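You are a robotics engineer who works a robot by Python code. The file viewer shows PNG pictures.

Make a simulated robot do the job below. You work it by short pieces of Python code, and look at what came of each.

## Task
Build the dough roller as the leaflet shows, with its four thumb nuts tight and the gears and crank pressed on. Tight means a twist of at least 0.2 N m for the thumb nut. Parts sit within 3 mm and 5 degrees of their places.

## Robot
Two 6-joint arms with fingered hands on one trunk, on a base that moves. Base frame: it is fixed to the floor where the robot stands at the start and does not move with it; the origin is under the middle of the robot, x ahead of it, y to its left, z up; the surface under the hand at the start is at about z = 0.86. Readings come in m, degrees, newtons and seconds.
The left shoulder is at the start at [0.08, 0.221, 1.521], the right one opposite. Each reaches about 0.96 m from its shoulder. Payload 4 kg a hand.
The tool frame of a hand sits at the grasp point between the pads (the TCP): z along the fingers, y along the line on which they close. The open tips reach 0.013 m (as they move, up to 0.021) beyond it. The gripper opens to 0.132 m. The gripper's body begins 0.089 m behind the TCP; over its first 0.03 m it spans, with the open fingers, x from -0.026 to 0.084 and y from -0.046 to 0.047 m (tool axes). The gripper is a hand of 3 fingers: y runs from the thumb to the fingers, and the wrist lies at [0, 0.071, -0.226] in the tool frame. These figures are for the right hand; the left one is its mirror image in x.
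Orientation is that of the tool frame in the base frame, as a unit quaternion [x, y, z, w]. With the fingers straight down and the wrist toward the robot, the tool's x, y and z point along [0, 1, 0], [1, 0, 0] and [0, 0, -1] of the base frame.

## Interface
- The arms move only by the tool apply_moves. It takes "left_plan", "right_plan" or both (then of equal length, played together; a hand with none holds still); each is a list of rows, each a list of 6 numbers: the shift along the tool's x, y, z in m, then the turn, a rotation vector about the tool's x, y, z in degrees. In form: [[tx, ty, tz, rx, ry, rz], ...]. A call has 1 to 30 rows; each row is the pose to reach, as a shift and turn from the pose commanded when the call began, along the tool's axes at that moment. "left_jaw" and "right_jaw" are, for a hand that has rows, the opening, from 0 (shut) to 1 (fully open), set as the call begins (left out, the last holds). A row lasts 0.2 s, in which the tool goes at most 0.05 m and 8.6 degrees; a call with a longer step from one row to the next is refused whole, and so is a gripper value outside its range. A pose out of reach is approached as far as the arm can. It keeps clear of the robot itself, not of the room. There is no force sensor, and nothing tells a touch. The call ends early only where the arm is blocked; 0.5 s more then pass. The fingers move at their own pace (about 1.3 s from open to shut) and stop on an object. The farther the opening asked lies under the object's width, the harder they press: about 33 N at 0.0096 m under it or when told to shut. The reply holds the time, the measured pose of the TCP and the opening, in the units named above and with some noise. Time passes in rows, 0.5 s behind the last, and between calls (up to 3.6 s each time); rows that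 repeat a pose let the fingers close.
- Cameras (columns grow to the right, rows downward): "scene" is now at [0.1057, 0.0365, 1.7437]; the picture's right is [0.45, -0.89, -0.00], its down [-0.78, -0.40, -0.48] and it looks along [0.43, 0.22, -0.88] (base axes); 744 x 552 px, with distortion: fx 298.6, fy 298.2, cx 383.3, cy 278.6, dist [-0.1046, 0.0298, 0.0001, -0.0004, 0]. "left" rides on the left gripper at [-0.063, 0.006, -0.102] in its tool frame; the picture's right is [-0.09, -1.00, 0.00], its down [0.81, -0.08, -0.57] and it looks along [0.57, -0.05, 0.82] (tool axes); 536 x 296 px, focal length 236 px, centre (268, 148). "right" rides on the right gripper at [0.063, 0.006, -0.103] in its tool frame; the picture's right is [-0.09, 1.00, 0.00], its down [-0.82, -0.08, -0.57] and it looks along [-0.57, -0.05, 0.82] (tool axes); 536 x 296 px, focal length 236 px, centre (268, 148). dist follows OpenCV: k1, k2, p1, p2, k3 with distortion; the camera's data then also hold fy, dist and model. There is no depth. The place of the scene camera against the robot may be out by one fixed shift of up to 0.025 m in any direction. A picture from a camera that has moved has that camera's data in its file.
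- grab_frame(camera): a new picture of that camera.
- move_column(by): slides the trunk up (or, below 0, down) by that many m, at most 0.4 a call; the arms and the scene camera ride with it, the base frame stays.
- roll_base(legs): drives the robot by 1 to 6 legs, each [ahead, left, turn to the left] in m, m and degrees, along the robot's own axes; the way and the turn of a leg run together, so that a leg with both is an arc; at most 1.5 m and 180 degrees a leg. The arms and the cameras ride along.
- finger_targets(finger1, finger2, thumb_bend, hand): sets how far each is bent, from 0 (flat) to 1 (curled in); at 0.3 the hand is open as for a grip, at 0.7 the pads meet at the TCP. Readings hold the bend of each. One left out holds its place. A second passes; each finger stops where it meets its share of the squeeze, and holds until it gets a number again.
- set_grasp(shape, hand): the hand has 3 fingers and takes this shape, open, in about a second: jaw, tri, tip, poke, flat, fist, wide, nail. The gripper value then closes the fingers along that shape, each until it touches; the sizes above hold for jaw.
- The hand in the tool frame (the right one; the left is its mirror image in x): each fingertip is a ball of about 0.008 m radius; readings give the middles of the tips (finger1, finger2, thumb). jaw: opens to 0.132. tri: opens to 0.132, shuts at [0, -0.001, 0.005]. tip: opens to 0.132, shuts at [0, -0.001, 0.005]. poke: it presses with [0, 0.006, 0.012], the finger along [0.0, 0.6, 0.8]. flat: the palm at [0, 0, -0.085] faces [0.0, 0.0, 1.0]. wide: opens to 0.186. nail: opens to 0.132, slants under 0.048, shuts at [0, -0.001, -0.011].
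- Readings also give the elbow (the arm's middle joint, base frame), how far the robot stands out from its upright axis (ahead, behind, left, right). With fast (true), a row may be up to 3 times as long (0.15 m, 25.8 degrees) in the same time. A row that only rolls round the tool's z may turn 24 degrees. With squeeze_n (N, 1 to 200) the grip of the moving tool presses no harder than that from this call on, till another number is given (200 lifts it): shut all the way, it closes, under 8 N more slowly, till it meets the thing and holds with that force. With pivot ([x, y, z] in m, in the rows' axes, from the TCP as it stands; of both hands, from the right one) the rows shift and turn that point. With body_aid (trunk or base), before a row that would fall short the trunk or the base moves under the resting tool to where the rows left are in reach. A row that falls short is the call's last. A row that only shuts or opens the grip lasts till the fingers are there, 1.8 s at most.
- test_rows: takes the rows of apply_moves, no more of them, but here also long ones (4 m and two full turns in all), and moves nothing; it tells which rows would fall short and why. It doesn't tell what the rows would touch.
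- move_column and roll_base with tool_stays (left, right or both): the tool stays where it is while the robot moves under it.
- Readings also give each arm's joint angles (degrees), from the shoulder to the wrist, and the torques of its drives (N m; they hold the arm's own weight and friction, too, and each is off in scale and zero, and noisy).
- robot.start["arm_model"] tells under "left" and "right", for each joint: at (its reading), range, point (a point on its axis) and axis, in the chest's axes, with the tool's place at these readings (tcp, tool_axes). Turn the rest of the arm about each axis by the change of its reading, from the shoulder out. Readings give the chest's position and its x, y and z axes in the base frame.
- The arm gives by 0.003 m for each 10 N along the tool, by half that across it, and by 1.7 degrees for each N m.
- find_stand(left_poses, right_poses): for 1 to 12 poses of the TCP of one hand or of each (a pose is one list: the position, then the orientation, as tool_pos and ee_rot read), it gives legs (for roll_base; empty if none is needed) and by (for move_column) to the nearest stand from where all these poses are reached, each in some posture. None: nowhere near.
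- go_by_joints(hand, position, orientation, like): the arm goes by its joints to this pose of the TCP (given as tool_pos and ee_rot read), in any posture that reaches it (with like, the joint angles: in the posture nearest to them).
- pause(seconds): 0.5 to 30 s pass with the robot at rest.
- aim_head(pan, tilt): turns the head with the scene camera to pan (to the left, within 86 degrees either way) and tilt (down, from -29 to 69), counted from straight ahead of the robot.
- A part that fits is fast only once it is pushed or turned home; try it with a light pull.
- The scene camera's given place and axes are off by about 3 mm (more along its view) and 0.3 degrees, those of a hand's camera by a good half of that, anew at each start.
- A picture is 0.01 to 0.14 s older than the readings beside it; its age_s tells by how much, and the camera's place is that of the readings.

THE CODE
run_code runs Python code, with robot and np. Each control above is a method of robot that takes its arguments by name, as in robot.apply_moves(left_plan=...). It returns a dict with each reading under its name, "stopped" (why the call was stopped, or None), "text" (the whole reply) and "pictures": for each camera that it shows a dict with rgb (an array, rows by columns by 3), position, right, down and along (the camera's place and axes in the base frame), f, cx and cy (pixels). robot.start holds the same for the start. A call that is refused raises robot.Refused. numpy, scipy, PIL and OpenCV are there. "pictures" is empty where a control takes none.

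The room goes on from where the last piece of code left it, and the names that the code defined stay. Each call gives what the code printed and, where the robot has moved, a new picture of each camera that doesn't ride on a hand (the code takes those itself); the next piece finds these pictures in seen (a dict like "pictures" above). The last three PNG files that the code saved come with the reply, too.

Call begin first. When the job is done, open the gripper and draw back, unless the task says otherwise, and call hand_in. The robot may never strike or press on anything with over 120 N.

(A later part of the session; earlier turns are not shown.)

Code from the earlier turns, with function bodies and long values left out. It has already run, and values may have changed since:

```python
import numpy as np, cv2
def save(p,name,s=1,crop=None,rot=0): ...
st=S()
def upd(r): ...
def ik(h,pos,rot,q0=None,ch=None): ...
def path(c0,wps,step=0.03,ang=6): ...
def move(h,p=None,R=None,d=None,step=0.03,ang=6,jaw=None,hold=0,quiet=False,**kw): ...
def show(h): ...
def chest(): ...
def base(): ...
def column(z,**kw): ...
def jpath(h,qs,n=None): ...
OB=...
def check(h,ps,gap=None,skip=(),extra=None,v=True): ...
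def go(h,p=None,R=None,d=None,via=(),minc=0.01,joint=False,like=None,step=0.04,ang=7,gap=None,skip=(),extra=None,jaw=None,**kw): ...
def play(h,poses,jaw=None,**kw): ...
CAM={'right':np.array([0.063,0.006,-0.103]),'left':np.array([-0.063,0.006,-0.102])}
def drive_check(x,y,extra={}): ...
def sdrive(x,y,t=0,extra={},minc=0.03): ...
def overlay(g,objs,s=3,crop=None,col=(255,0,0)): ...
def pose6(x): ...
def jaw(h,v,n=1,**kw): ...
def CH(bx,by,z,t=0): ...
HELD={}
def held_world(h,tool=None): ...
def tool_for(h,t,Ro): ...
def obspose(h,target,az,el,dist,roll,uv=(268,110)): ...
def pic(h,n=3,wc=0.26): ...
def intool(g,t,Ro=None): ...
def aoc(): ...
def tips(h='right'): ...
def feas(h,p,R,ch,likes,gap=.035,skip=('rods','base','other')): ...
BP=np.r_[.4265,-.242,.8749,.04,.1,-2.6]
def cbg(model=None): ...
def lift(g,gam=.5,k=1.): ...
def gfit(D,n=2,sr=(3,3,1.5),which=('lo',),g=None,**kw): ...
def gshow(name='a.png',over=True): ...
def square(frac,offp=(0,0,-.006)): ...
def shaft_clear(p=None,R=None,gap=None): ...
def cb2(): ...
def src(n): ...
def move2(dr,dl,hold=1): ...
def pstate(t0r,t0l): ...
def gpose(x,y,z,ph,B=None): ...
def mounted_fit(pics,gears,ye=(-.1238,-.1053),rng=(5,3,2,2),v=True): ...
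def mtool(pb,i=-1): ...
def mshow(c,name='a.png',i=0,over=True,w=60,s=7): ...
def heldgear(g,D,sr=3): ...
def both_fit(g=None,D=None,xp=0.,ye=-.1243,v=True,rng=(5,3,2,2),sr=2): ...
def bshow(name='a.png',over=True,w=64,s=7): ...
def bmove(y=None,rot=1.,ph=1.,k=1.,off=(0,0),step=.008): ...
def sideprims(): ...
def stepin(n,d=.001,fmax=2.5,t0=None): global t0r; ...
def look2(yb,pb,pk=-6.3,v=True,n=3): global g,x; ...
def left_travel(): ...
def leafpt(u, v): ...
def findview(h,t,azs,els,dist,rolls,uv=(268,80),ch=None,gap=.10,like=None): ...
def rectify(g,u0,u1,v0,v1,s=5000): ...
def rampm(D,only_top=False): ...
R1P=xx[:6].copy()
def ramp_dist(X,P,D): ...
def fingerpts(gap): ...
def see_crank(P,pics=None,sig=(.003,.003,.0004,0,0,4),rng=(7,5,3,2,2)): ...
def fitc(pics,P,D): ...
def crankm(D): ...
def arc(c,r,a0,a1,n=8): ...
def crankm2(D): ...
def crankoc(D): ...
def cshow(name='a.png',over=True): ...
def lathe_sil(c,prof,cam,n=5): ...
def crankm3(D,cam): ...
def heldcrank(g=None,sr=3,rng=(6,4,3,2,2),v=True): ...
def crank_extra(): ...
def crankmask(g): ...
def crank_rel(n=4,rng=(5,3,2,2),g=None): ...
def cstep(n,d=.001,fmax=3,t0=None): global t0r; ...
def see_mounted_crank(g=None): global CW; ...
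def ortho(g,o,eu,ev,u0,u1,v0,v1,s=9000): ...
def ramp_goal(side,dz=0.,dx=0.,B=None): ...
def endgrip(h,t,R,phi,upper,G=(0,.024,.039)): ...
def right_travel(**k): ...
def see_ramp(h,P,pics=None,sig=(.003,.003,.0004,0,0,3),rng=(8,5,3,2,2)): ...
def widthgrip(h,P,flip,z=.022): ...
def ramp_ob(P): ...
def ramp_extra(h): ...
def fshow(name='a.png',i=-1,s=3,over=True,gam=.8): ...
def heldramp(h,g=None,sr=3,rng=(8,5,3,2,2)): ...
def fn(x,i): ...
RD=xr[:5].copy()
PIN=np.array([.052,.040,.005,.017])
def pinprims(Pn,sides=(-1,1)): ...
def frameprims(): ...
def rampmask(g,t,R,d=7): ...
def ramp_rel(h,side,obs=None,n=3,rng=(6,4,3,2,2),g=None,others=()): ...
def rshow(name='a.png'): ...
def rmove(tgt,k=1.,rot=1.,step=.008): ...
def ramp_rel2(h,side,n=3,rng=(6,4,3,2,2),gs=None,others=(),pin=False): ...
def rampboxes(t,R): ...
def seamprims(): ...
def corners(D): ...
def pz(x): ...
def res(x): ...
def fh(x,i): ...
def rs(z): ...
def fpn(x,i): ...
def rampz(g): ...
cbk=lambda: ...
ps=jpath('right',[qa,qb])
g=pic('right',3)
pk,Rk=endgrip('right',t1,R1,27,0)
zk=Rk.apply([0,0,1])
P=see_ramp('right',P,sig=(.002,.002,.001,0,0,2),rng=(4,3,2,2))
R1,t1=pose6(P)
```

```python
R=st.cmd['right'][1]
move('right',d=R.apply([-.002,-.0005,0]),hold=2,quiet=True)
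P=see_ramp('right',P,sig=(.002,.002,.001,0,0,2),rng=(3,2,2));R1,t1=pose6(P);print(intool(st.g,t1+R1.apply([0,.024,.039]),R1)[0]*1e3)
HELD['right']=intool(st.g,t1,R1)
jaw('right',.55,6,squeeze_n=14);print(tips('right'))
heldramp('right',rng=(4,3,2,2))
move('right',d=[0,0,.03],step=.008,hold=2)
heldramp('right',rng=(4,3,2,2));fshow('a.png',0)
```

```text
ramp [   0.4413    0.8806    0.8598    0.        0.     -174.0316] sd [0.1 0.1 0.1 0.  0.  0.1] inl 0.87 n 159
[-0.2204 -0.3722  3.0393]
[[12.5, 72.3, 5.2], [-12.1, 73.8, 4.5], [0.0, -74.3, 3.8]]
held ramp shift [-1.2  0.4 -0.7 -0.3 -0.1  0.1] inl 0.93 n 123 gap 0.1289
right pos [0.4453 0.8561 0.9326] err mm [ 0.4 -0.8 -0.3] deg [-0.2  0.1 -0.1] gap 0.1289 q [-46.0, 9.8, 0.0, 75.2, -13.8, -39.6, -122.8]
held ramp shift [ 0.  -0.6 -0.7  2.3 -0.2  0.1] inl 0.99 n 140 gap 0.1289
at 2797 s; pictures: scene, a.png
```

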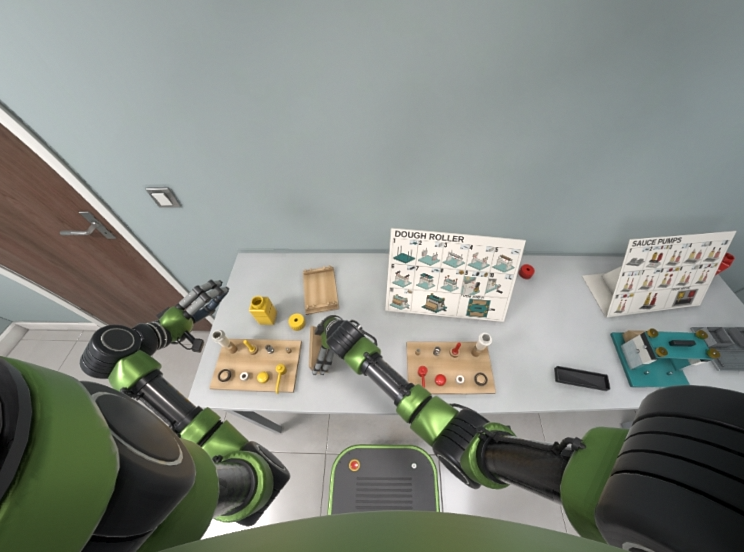

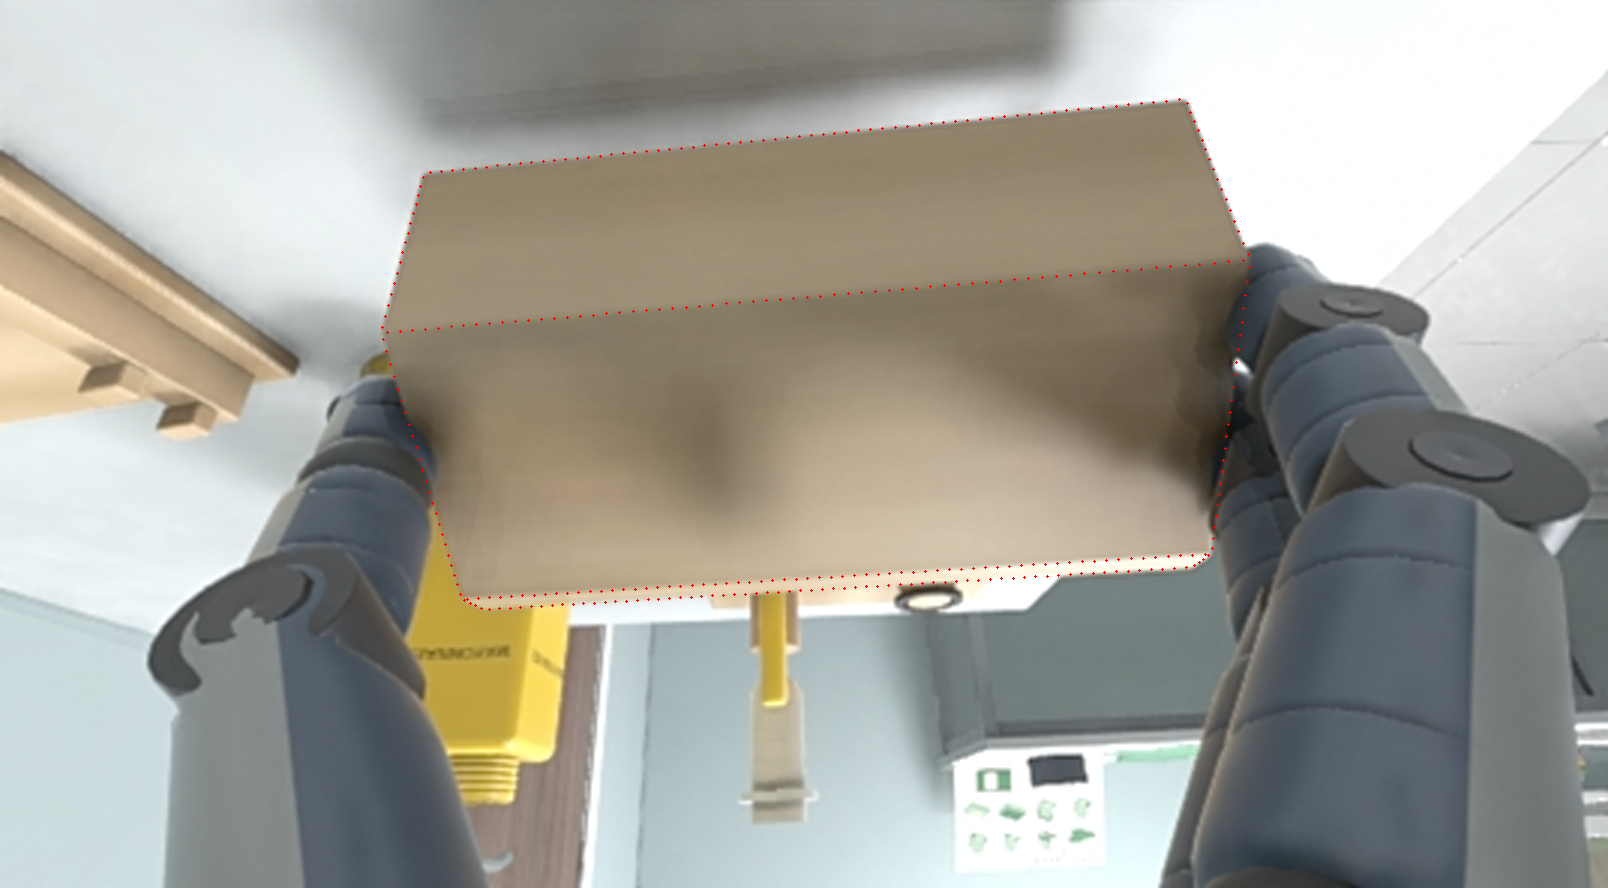

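```python
jaw('right',.55,3,squeeze_n=20);heldramp('right',rng=(4,3,2,2))
for k in range(2):
    upd(robot.pause(seconds=2));heldramp('right',rng=(4,3,2,2))
print(tips('right'));t,R=held_world('right');print(t,R.as_euler('xyz',degrees=True))
```

```text
held ramp shift [-0.3 -0.1  0.1  0.1  0.   0. ] inl 0.99 n 140 gap 0.1275
held ramp shift [ 0. -0.  0.  0.  0.  0.] inl 0.98 n 140 gap 0.1274
held ramp shift [-0.3 -0.1 -0.   0.1 -0.   0. ] inl 0.99 n 140 gap 0.1277
[[12.4, 72.8, 4.7], [-12.1, 73.8, 4.5], [-0.5, -73.3, 3.8]]
[0.4407 0.881  0.8892] [   2.0611   -0.2598 -173.8273]
at 2802 s; pictures: scene
```

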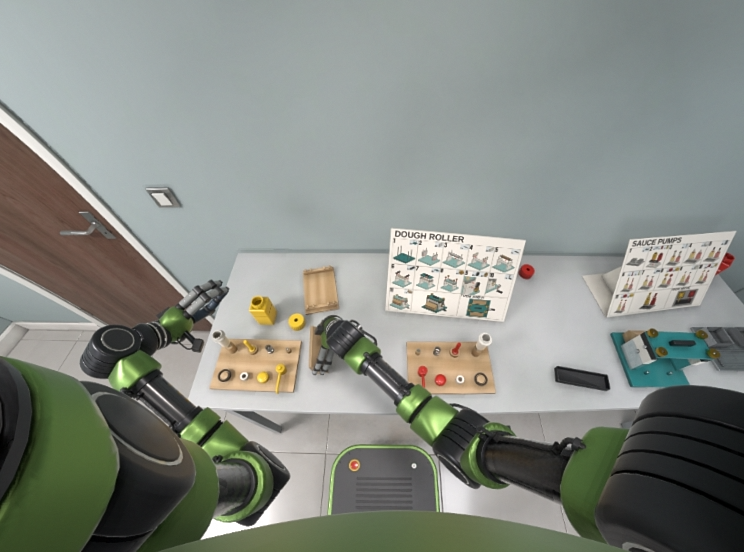

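```python
del OB['ramp1']
tn,Rn=ramp_goal(-1);pn,RnT=tool_for('right',tn,Rn);print(pn,RnT.as_matrix().round(2))
RB,tB=pose6(BP)
def obsL(az,el,dist=.19,X=-.058,uv=(275,55)):
    return obspose('left',tB+RB.apply([X,.066,.035]),az,el,dist,90,uv)
for az in(-60,-70,-80):
    p,R=obsL(az,15);print(az,p.round(3),R.as_matrix().round(2).tolist(),(p+R.apply(CAM['left'])).round(3))
out=[]
for bx in(-.25,-.18,-.1):
  for by in(-.28,-.2,-.12,-.04):
    for z in(1.5,1.56):
        ch=CH(bx,by,z)
        o=feas('right',pn,RnT,ch,[[-7,18,0,62,-48,-69,-57]],gap=.15,skip=('other','rods','base'))
        o2=feas('right',pn+[0,0,.12],RnT,ch,[[-7,18,0,62,-48,-69,-57]],gap=.15,skip=('other','rods','base'))
        ol=feas('left',*obsL(-70,15),ch,[[21,19,0,53,27,-83,-141]],gap=.014,skip=('other',))
        print(bx,by,z,o and o[:2],o2 and o2[0],ol)
```

```text
[ 0.3574 -0.24    0.9178] [[-0.87  0.05  0.48]
 [ 0.04  1.   -0.03]
 [-0.48 -0.   -0.87]]
-60 [ 0.4   -0.095  0.93 ] [[0.99, 0.04, -0.1], [-0.09, -0.22, -0.97], [-0.06, 0.98, -0.21]] [0.348 0.008 0.961]
-70 [ 0.413 -0.101  0.93 ] [[0.96, 0.0, -0.27], [-0.26, -0.22, -0.94], [-0.06, 0.98, -0.21]] [0.379 0.01  0.961]
-80 [ 0.425 -0.109  0.93 ] [[0.9, -0.04, -0.43], [-0.43, -0.22, -0.88], [-0.06, 0.98, -0.21]] [0.411 0.006 0.961]
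-0.25 -0.28 1.5 (20, [-39, 27, 0, 58, -47, -95, -38]) 6 None
-0.25 -0.28 1.56 (29, [-39, 32, 0, 39, -47, -86, -28]) 12 None
-0.25 -0.2 1.5 (22, [-31, 18, 0, 71, -48, -93, -46]) 9 None
-0.25 -0.2 1.56 (29, [-31, 21, 0, 57, -48, -85, -38]) 15 None
-0.25 -0.12 1.5 (26, [-23, 12, 0, 80, -48, -88, -54]) 13 None
-0.25 -0.12 1.56 (34, [-23, 14, 0, 67, -49, -81, -46]) 20 None
-0.25 -0.04 1.5 (33, [-13, 8, 0, 85, -47, -82, -61]) 19 None
-0.25 -0.04 1.56 (40, [-13, 9, 0, 73, -48, -75, -53]) 26 None
-0.18 -0.28 1.5 (12, [-44, 17, 0, 73, -47, -102, -38]) 0 None
-0.18 -0.28 1.56 (20, [-44, 19, 0, 59, -46, -94, -30]) 5 None
-0.18 -0.2 1.5 (16, [-36, 8, 0, 84, -48, -99, -46]) 3 None
-0.18 -0.2 1.56 (23, [-36, 10, 0, 72, -47, -92, -38]) 9 None
-0.18 -0.12 1.5 (22, [-27, 2, 0, 92, -48, -93, -53]) 9 None
-0.18 -0.12 1.56 (29, [-27, 3, 0, 81, -48, -86, -45]) 15 None
-0.18 -0.04 1.5 (30, [-16, -3, 0, 97, -47, -85, -61]) 16 None
-0.18 -0.04 1.56 (37, [-16, -2, 0, 86, -48, -78, -53]) 23 None
-0.1 -0.28 1.5 (5, [-51, 8, 0, 85, -46, -110, -35]) None (17, [17, 27, 0, 46, 30, -97, -124], (-0.003, 'drip', 22))
-0.1 -0.28 1.56 (12, [-51, 10, 0, 73, -44, -102, -27]) None None
-0.1 -0.2 1.5 (9, [-44, -1, 0, 96, -48, -105, -42]) None (20, [9, 22, 0, 53, 33, -95, -116], (-0.003, 'drip', 22))
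-0.1 -0.2 1.56 (16, [-44, 0, 0, 84, -46, -98, -34]) 3 (20, [9, 33, 0, 23, 33, -79, -126], (-0.003, 'drip', 22))
-0.1 -0.12 1.5 (17, [-33, -9, 0, 103, -48, -98, -49]) 4 (24, [-1, 21, 0, 55, 35, -90, -108], (-0.003, 'drip', 22))
-0.1 -0.12 1.56 (23, [-33, -8, 0, 92, -48, -91, -42]) 10 (26, [-1, 30, 0, 28, 37, -76, -118], (-0.003, 'drip', 22))
-0.1 -0.04 1.5 (27, [-20, -14, 0, 108, -48, -87, -58]) 13 (30, [-10, 23, 0, 52, 38, -84, -101], (-0.003, 'drip', 22))
-0.1 -0.04 1.56 (34, [-20, -13, 0, 97, -48, -81, -50]) 20 (18, [-10, 34, 0, 21, 41, -69, -114], (-0.003, 'drip', 22))
at 2802 s; pictures: none, as the robot has not moved
```

```python
for bx,by,z in((-.1,0,1.54),(-.12,0,1.52),(-.1,0,1.5),(-.1,.04,1.54)):
    ch=CH(bx,by,z)
    print(bx,by,z,feas('right',pn,RnT,ch,[[-7,18,0,62,-48,-69,-57]],gap=.15,skip=('other','rods','base')))
    for az,el in((-70,22),(-78,22)):print('    ',feas('left',*obsL(az,el,.2),ch,[[21,19,0,53,27,-83,-141]],gap=.014,skip=('other',)))
ex=ramp_extra('right');b=base()
p0,R0=st.cmd['right']
ptr=np.array([b[0]+.46,b[1]-.20,1.10])
via=[(p0+[0,-.01,.15],R0)]
ps=path(st.cmd['right'],via+[(ptr,RnT)],.03,5);check('right',ps,None,(),ex)
```

```text
-0.1 0 1.54 (37, [-12, -15, 0, 102, -47, -77, -58], (0.037, 'table', 0))
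     (35, [-15, 28, 0, 42, 33, -79, -97], (0.013, 'drip', 22))
     None
-0.12 0 1.52 (36, [-11, -13, 0, 104, -47, -79, -61], (0.037, 'table', 0))
     (33, [-14, 31, 0, 41, 32, -81, -96], (0.013, 'drip', 22))
     None
-0.1 0 1.5 (33, [-12, -16, 0, 110, -47, -82, -63], (0.037, 'table', 0))
     (27, [-15, 24, 0, 55, 32, -87, -91], (0.013, 'drip', 22))
     (29, [-16, 34, 0, 39, 31, -86, -101], (0.016, 'drip', 22))
-0.1 0.04 1.54 (43, [-4, -16, 0, 103, -46, -71, -63], (0.037, 'table', 0))
     (33, [-19, 32, 0, 36, 34, -75, -95], (0.013, 'drip', 22))
     None
check right 26 clear (0.037, 'yboard', 35, 0) ikerr 0.0 maxstep 5 lim 15 q [ -19.  -11.    0.  126.  -48. -100.  -73.]
at 2802 s; pictures: none, as the robot has not moved
```

```python
ptr=np.array([b[0]+.47,b[1]-.22,1.11])
via=[(p0+[0,-.01,.17],R0)]
go('right',ptr,RnT,via=via,extra=ex,step=.025,ang=4,minc=.02)
heldramp('right',rng=(4,3,2,2));fshow('a.png',0)
print(drive_check(-.1,0,{'right':ex}))
```

```text
check right 32 clear (0.037, 'yboard', 35, 0) ikerr 0.0 maxstep 5 lim 16 q [-15. -10.   0. 126. -47. -99. -77.]
right pos [0.4654 0.4265 1.1087] err mm [-0.7 -2.1 -1.3] deg [-0.1  0.4  0.1] gap 0.1283 q [-14.3, -11.0, 0.0, 127.3, -47.2, -98.6, -77.4]
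held ramp shift [ 0.  -0.5 -1.3  0.4 -0.1  0.2] inl 0.91 n 144 gap 0.1283
(0.046, 'rods', 40, 'right')
at 2809 s; pictures: scene, a.png
```

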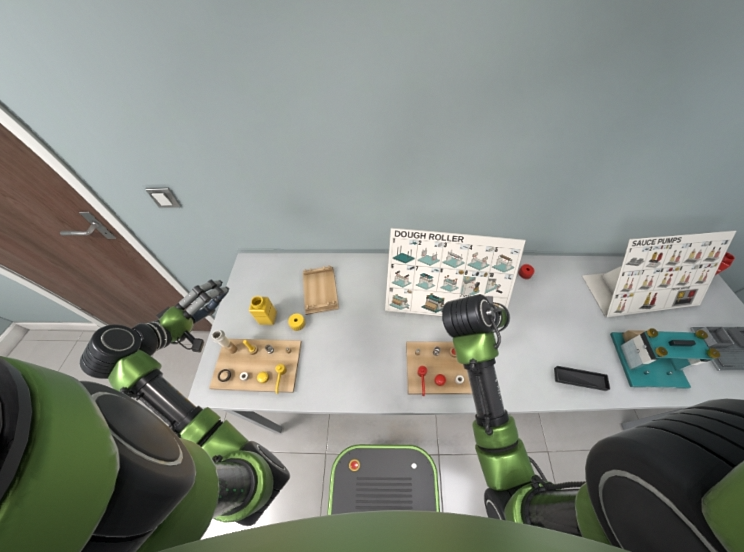

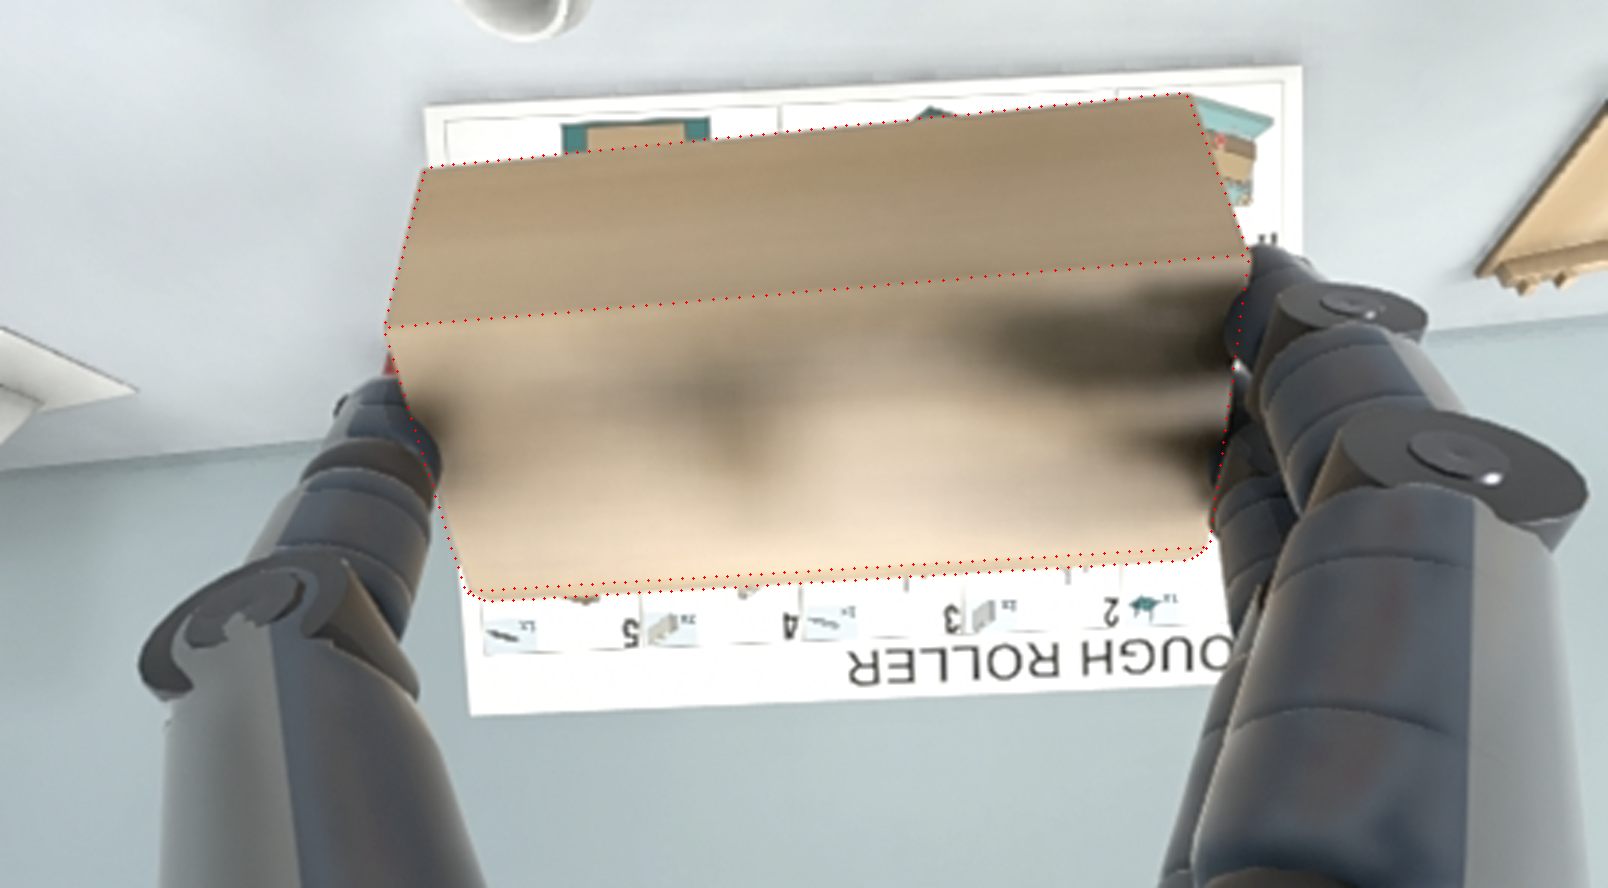

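```python
jaw('right',.52,3,squeeze_n=27);heldramp('right',rng=(3,2,2));upd(robot.pause(seconds=2));x=heldramp('right',rng=(3,2,2))
assert np.abs(x[:3]).max()<.0007
sdrive(-.1,0.0,extra={'right':ramp_extra('right')})
heldramp('right',rng=(4,3,2,2));fshow('a.png',0);show('right');print(chest()[0])
```

```text
held ramp shift [ 0.3 -0.3 -0.1 -0.3  0.  -0. ] inl 0.90 n 145 gap 0.1279
held ramp shift [ 0.1  0.4  0.4 -1.1 -0.1  0.1] inl 0.91 n 141 gap 0.1269
drive clear (0.045, 'rods', 41, 'right')
base [-0.0892  0.      0.3   ]
held ramp shift [-0.3  0.1  0.2  0.1 -0.   0. ] inl 0.91 n 129 gap 0.1269
right pos [ 0.372  -0.2226  1.1089] err mm [0. 0. 0.] deg [0. 0. 0.] gap 0.1269 q [-14.3, -11.0, 0.0, 127.2, -47.3, -98.7, -77.4]
[-0.0933  0.0021  1.565 ]
at 2816 s; pictures: scene, a.png
```

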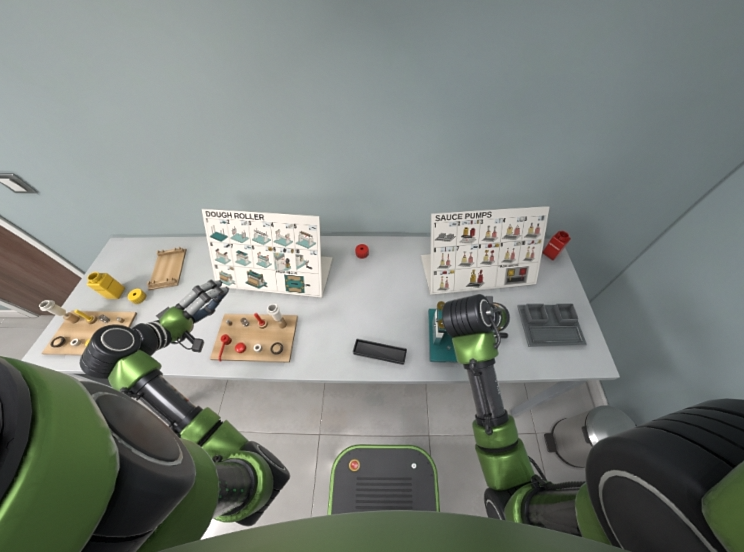

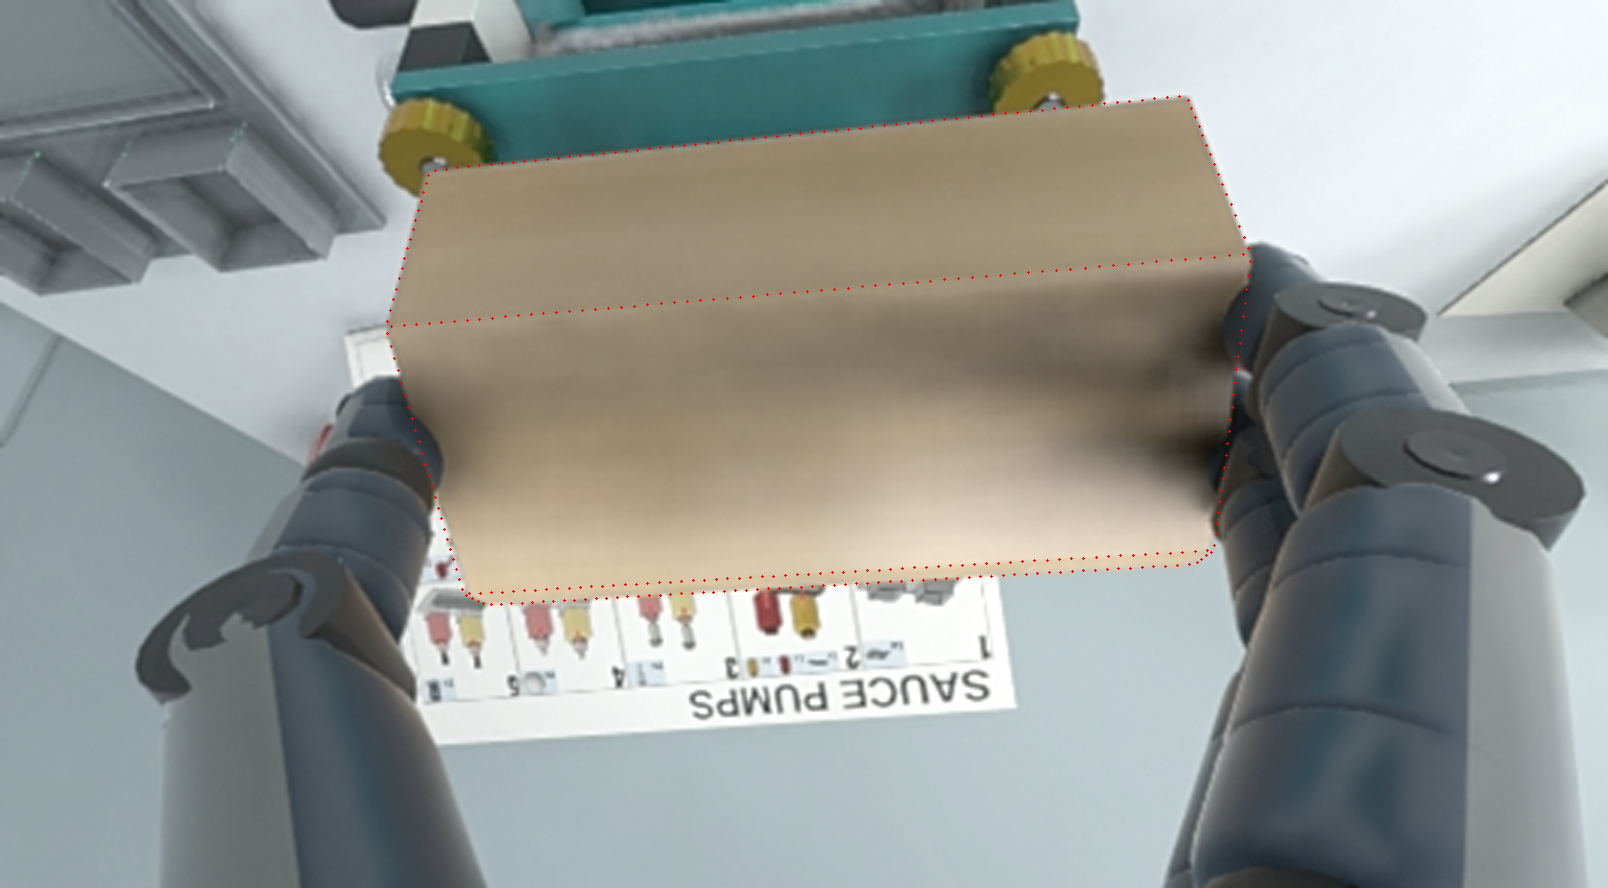

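```python
ex=ramp_extra('right')
sdrive(-.125,0.0,extra={'right':ex})
BP0=BP.copy();print(st.Bq)
t,R=ramp_goal(-1,dz=.11,dx=.022);p,Rr_=tool_for('right',t,R)
go('right',p,Rr_,via=[(np.r_[p[:2],1.10],Rr_)],extra=ex,step=.02,minc=.012)
column(1.52);show('right');print(chest()[0],base())
heldramp('right',rng=(4,3,2,2))
e=ramp_rel('right',-1,rng=(6,4,3,2,2));rshow('a.png')
```

```text
drive clear (0.044, 'rods', 40, 'right')
base [-0.1301  0.0034  0.    ]
[ 0.4245 -0.2444  0.875  -0.2736 -0.2707 -1.573 ]
check right 5 clear (0.019, 'rods', 51, 4) ikerr 0.0 maxstep 3 lim 19 q [-12. -13.   0. 115. -46. -88. -69.]
right pos [ 0.3364 -0.2391  1.03  ] err mm [ 0.8 -0.3  1.2] deg [ 0.1 -0.   0.1] gap 0.1269 q [-11.5, -13.9, 0.0, 116.4, -45.8, -87.8, -69.7]
chest [-0.1293  0.0038  1.5188]
right pos [ 0.3349 -0.2383  0.9839] err mm [0. 0. 0.] deg [0. 0. 0.] gap 0.1269 q [-11.5, -14.0, 0.0, 116.5, -45.8, -87.7, -69.6]
[-0.1293  0.0038  1.5188] [-0.1298  0.0033  0.    ]
held ramp shift [-0.1 -0.   0.1 -0.2 -0.   0.1] inl 0.95 n 131 gap 0.1269
ramp-goal [-20.76   1.11  65.42] rot [ 0.06 -0.2  -0.17] | dB [-2.1 -0.3 -0.4 -0.   0.   0.3] sd [0.34 0.17 0.07] inl 0.94 0.83 slip [-0.1  0.   0.   0.   0.  -0. ]
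at 2820 s; pictures: scene, a.png
```

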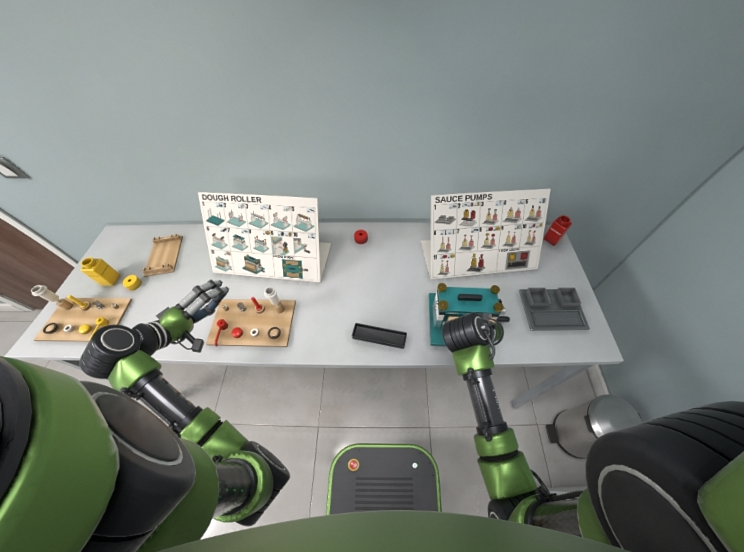

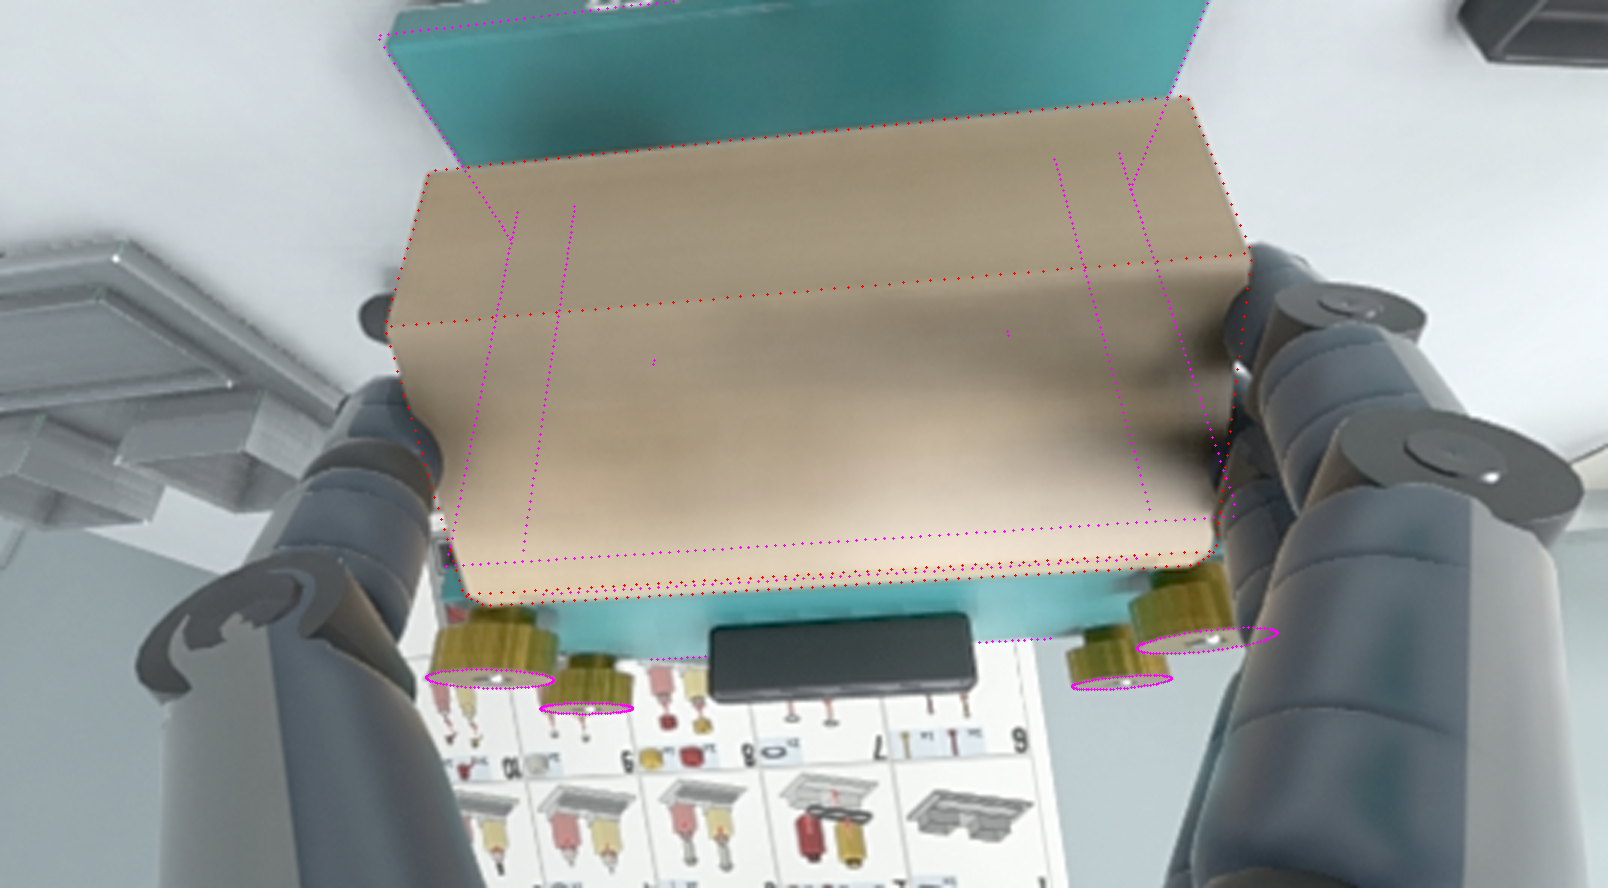

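```python
rmove([-.012,0,.030],step=.01)
po,Ro_=obsL(-70,22,.215)
pa=po+[0,.07,.09]
q,e=ik('left',pa,Ro_,[-14,31,0,41,32,-81,-96]);print(q.round(0),e,po)
ps=jpath('left',[q]);print(np.array([p for p,R in ps]).round(3));check('left',ps)
```

```text
[  -6.   25.    0.   67.   31. -103.  -93.] 1.9296699926696823e-13 [ 0.415  -0.0807  0.9453]
[[ 0.36   0.372  1.158]
 [ 0.38   0.348  1.143]
 [ 0.399  0.321  1.128]
 [ 0.415  0.29   1.114]
 [ 0.428  0.257  1.101]
 [ 0.439  0.222  1.089]
 [ 0.445  0.186  1.078]
 [ 0.448  0.147  1.067]
 [ 0.447  0.108  1.058]
 [ 0.442  0.069  1.049]
 [ 0.433  0.029  1.042]
 [ 0.42  -0.01   1.035]]
check left 12 clear (0.068, 'rpump', 22, 4) ikerr 0.0 maxstep 6 lim 13 q [  -5.   26.    0.   65.   31. -102.  -93.]
at 2822 s; pictures: scene
```

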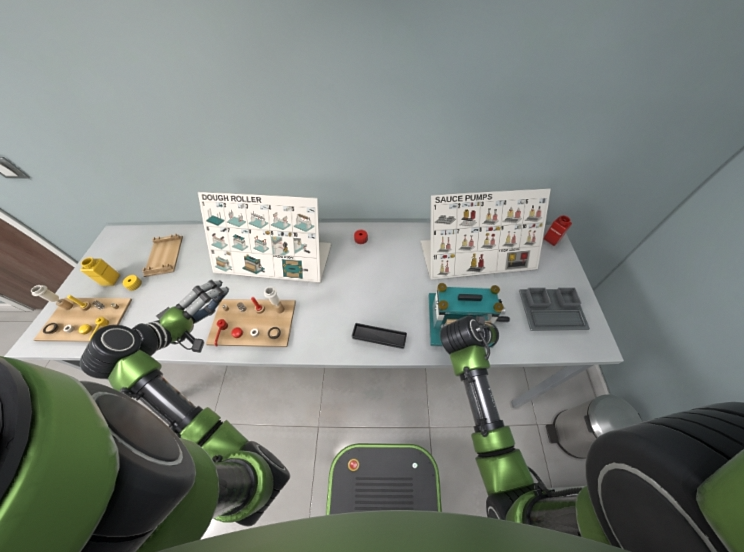

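```python
play('left',ps,None)
go('left',po,Ro_,step=.025,minc=.008)
gO=pic('left',3);gH=pic('right',3)
t,R=held_world('right');B=st.rr['B']
fp=frameprims()+seamprims()+pinprims(PIN,(-1,))
save(overlay(lift(gO,.7),[(fp,*pose6(B),aoc()),(rampm(RD),R,t,[])],3),'b.png')
save(overlay(lift(gH,.7),[(fp,*pose6(B),aoc()),(rampm(RD),R,t,[])],3),'a.png')
```

```text
check left 5 clear (0.019, 'drip', 22, 4) ikerr 0.0 maxstep 7 lim 16 q [-13.  32.   0.  40.  32. -82. -97.]
left pos [ 0.4132 -0.0836  0.9442] err mm [-1.7 -2.8 -1.1] deg [ 0.1  0.  -0. ] gap 0.014 q [-13.1, 31.1, 0.0, 41.9, 32.0, -82.6, -96.3]
at 2826 s; pictures: scene, b.png, a.png
```

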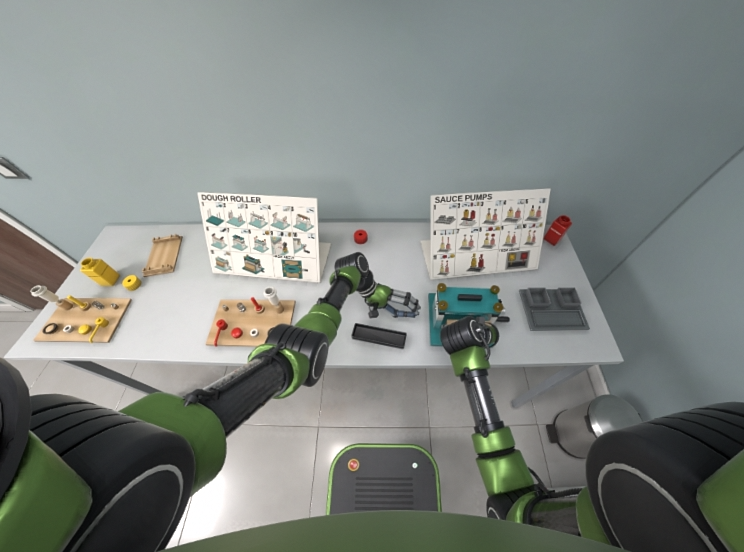

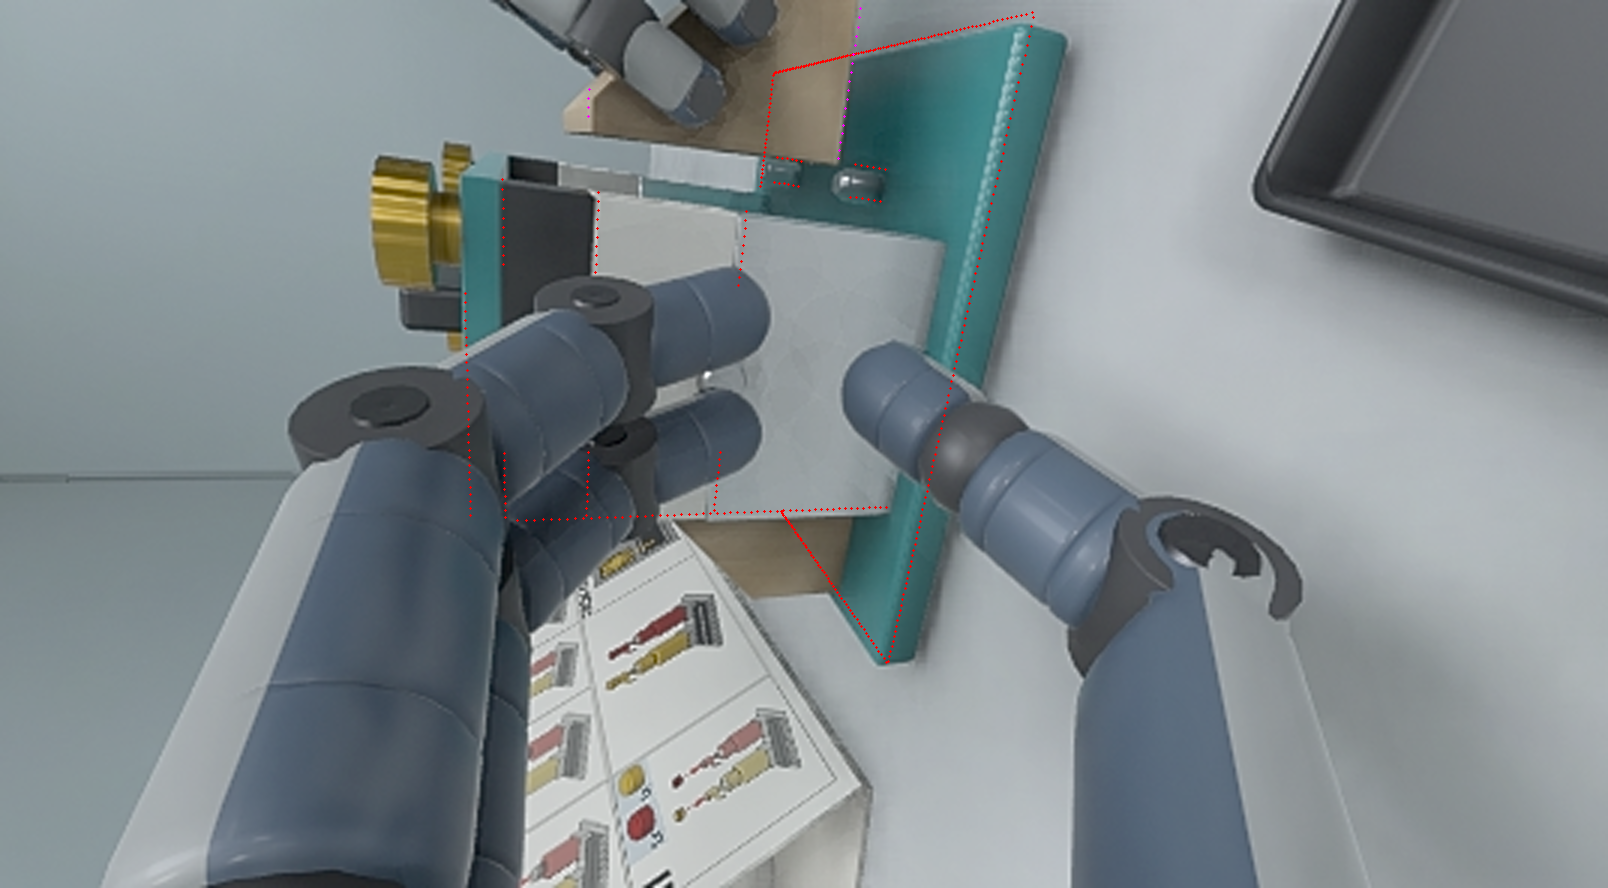

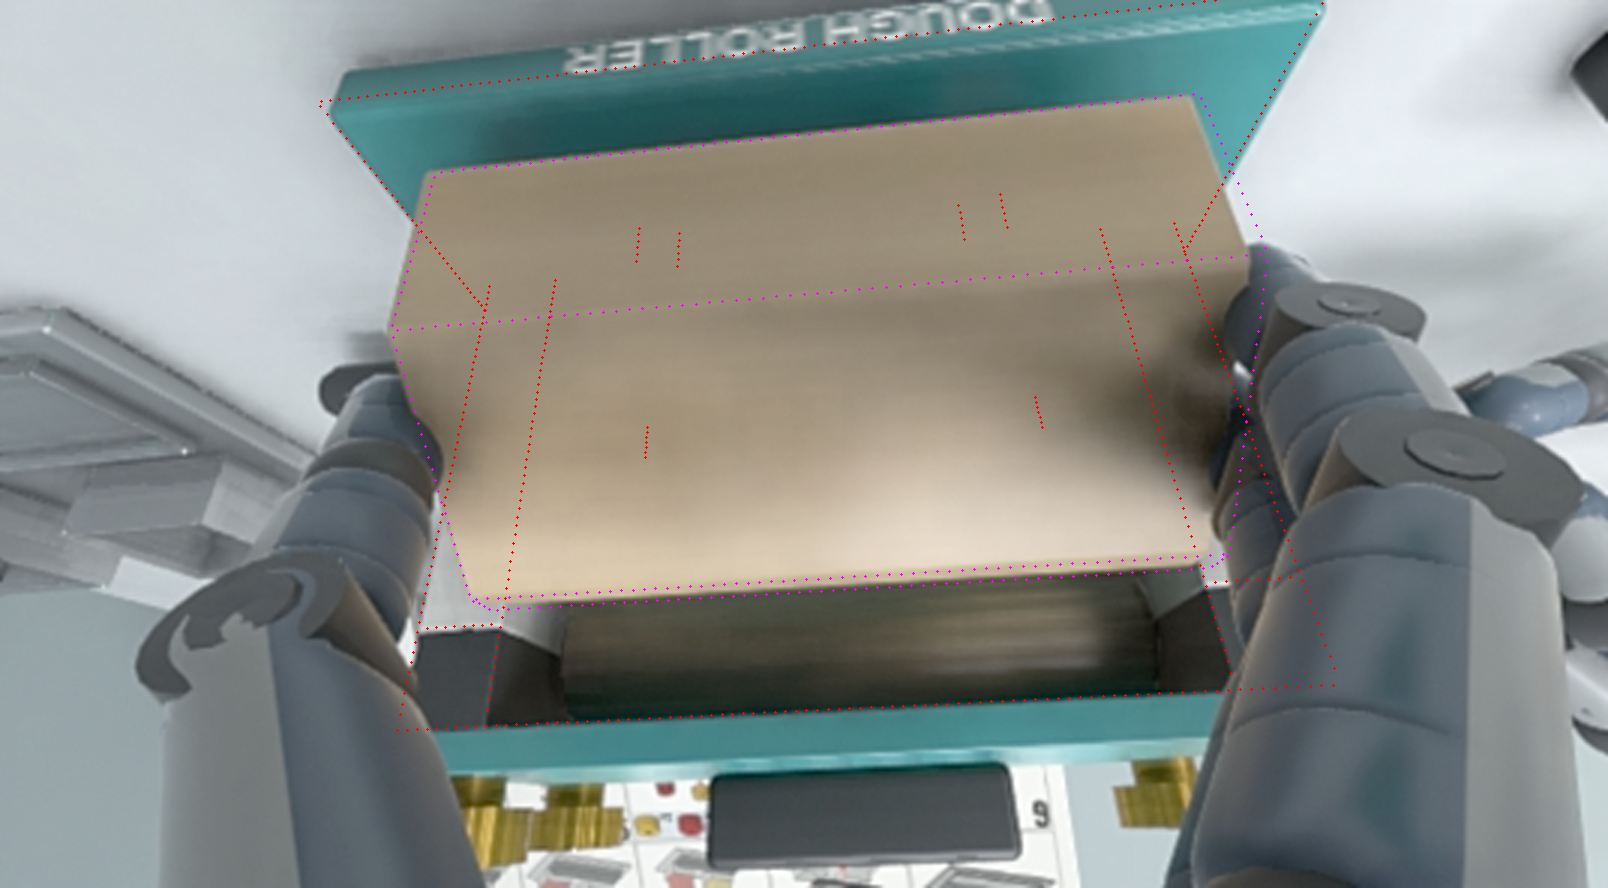

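```python
go('left',d=[-.018,0,0],minc=.008)
st.Bq=B.copy();st.cq=np.r_[0,.003,0,0,0,0]
ramp_rel2('right',-1,rng=(5,4,3,2,2),pin=True,others=[ramp_goal(1,B=B)])
fshow('a.png',0);fshow('b.png',1)
```

```text
check left 1 clear (0.019, 'drip', 22, 0) ikerr 0.0 maxstep 6 lim 30 q [-13.  27.   0.  48.  32. -85. -95.]
left pos [ 0.3956 -0.0821  0.9435] err mm [-1.4 -1.3 -1.8] deg [ 0.3 -0.1  0.1] gap 0.014 q [-13.5, 26.7, 0.0, 49.1, 31.7, -84.8, -94.4]
ramp-goal [-13.57  -1.77  29.26] rot [0.02 2.02 0.41] | dB [-1.5 -0.3 -0.6  0.1  0.  -0.2] cam [ 0.4  1.1 -0.7 -0.1  0.3 -0.3] inl 0.83 slip [-0.1  0.3  0.4  2.1  0.   0.1] [52.7 40.   5.1 17. ]
at 2827 s; pictures: scene, a.png, b.png
```

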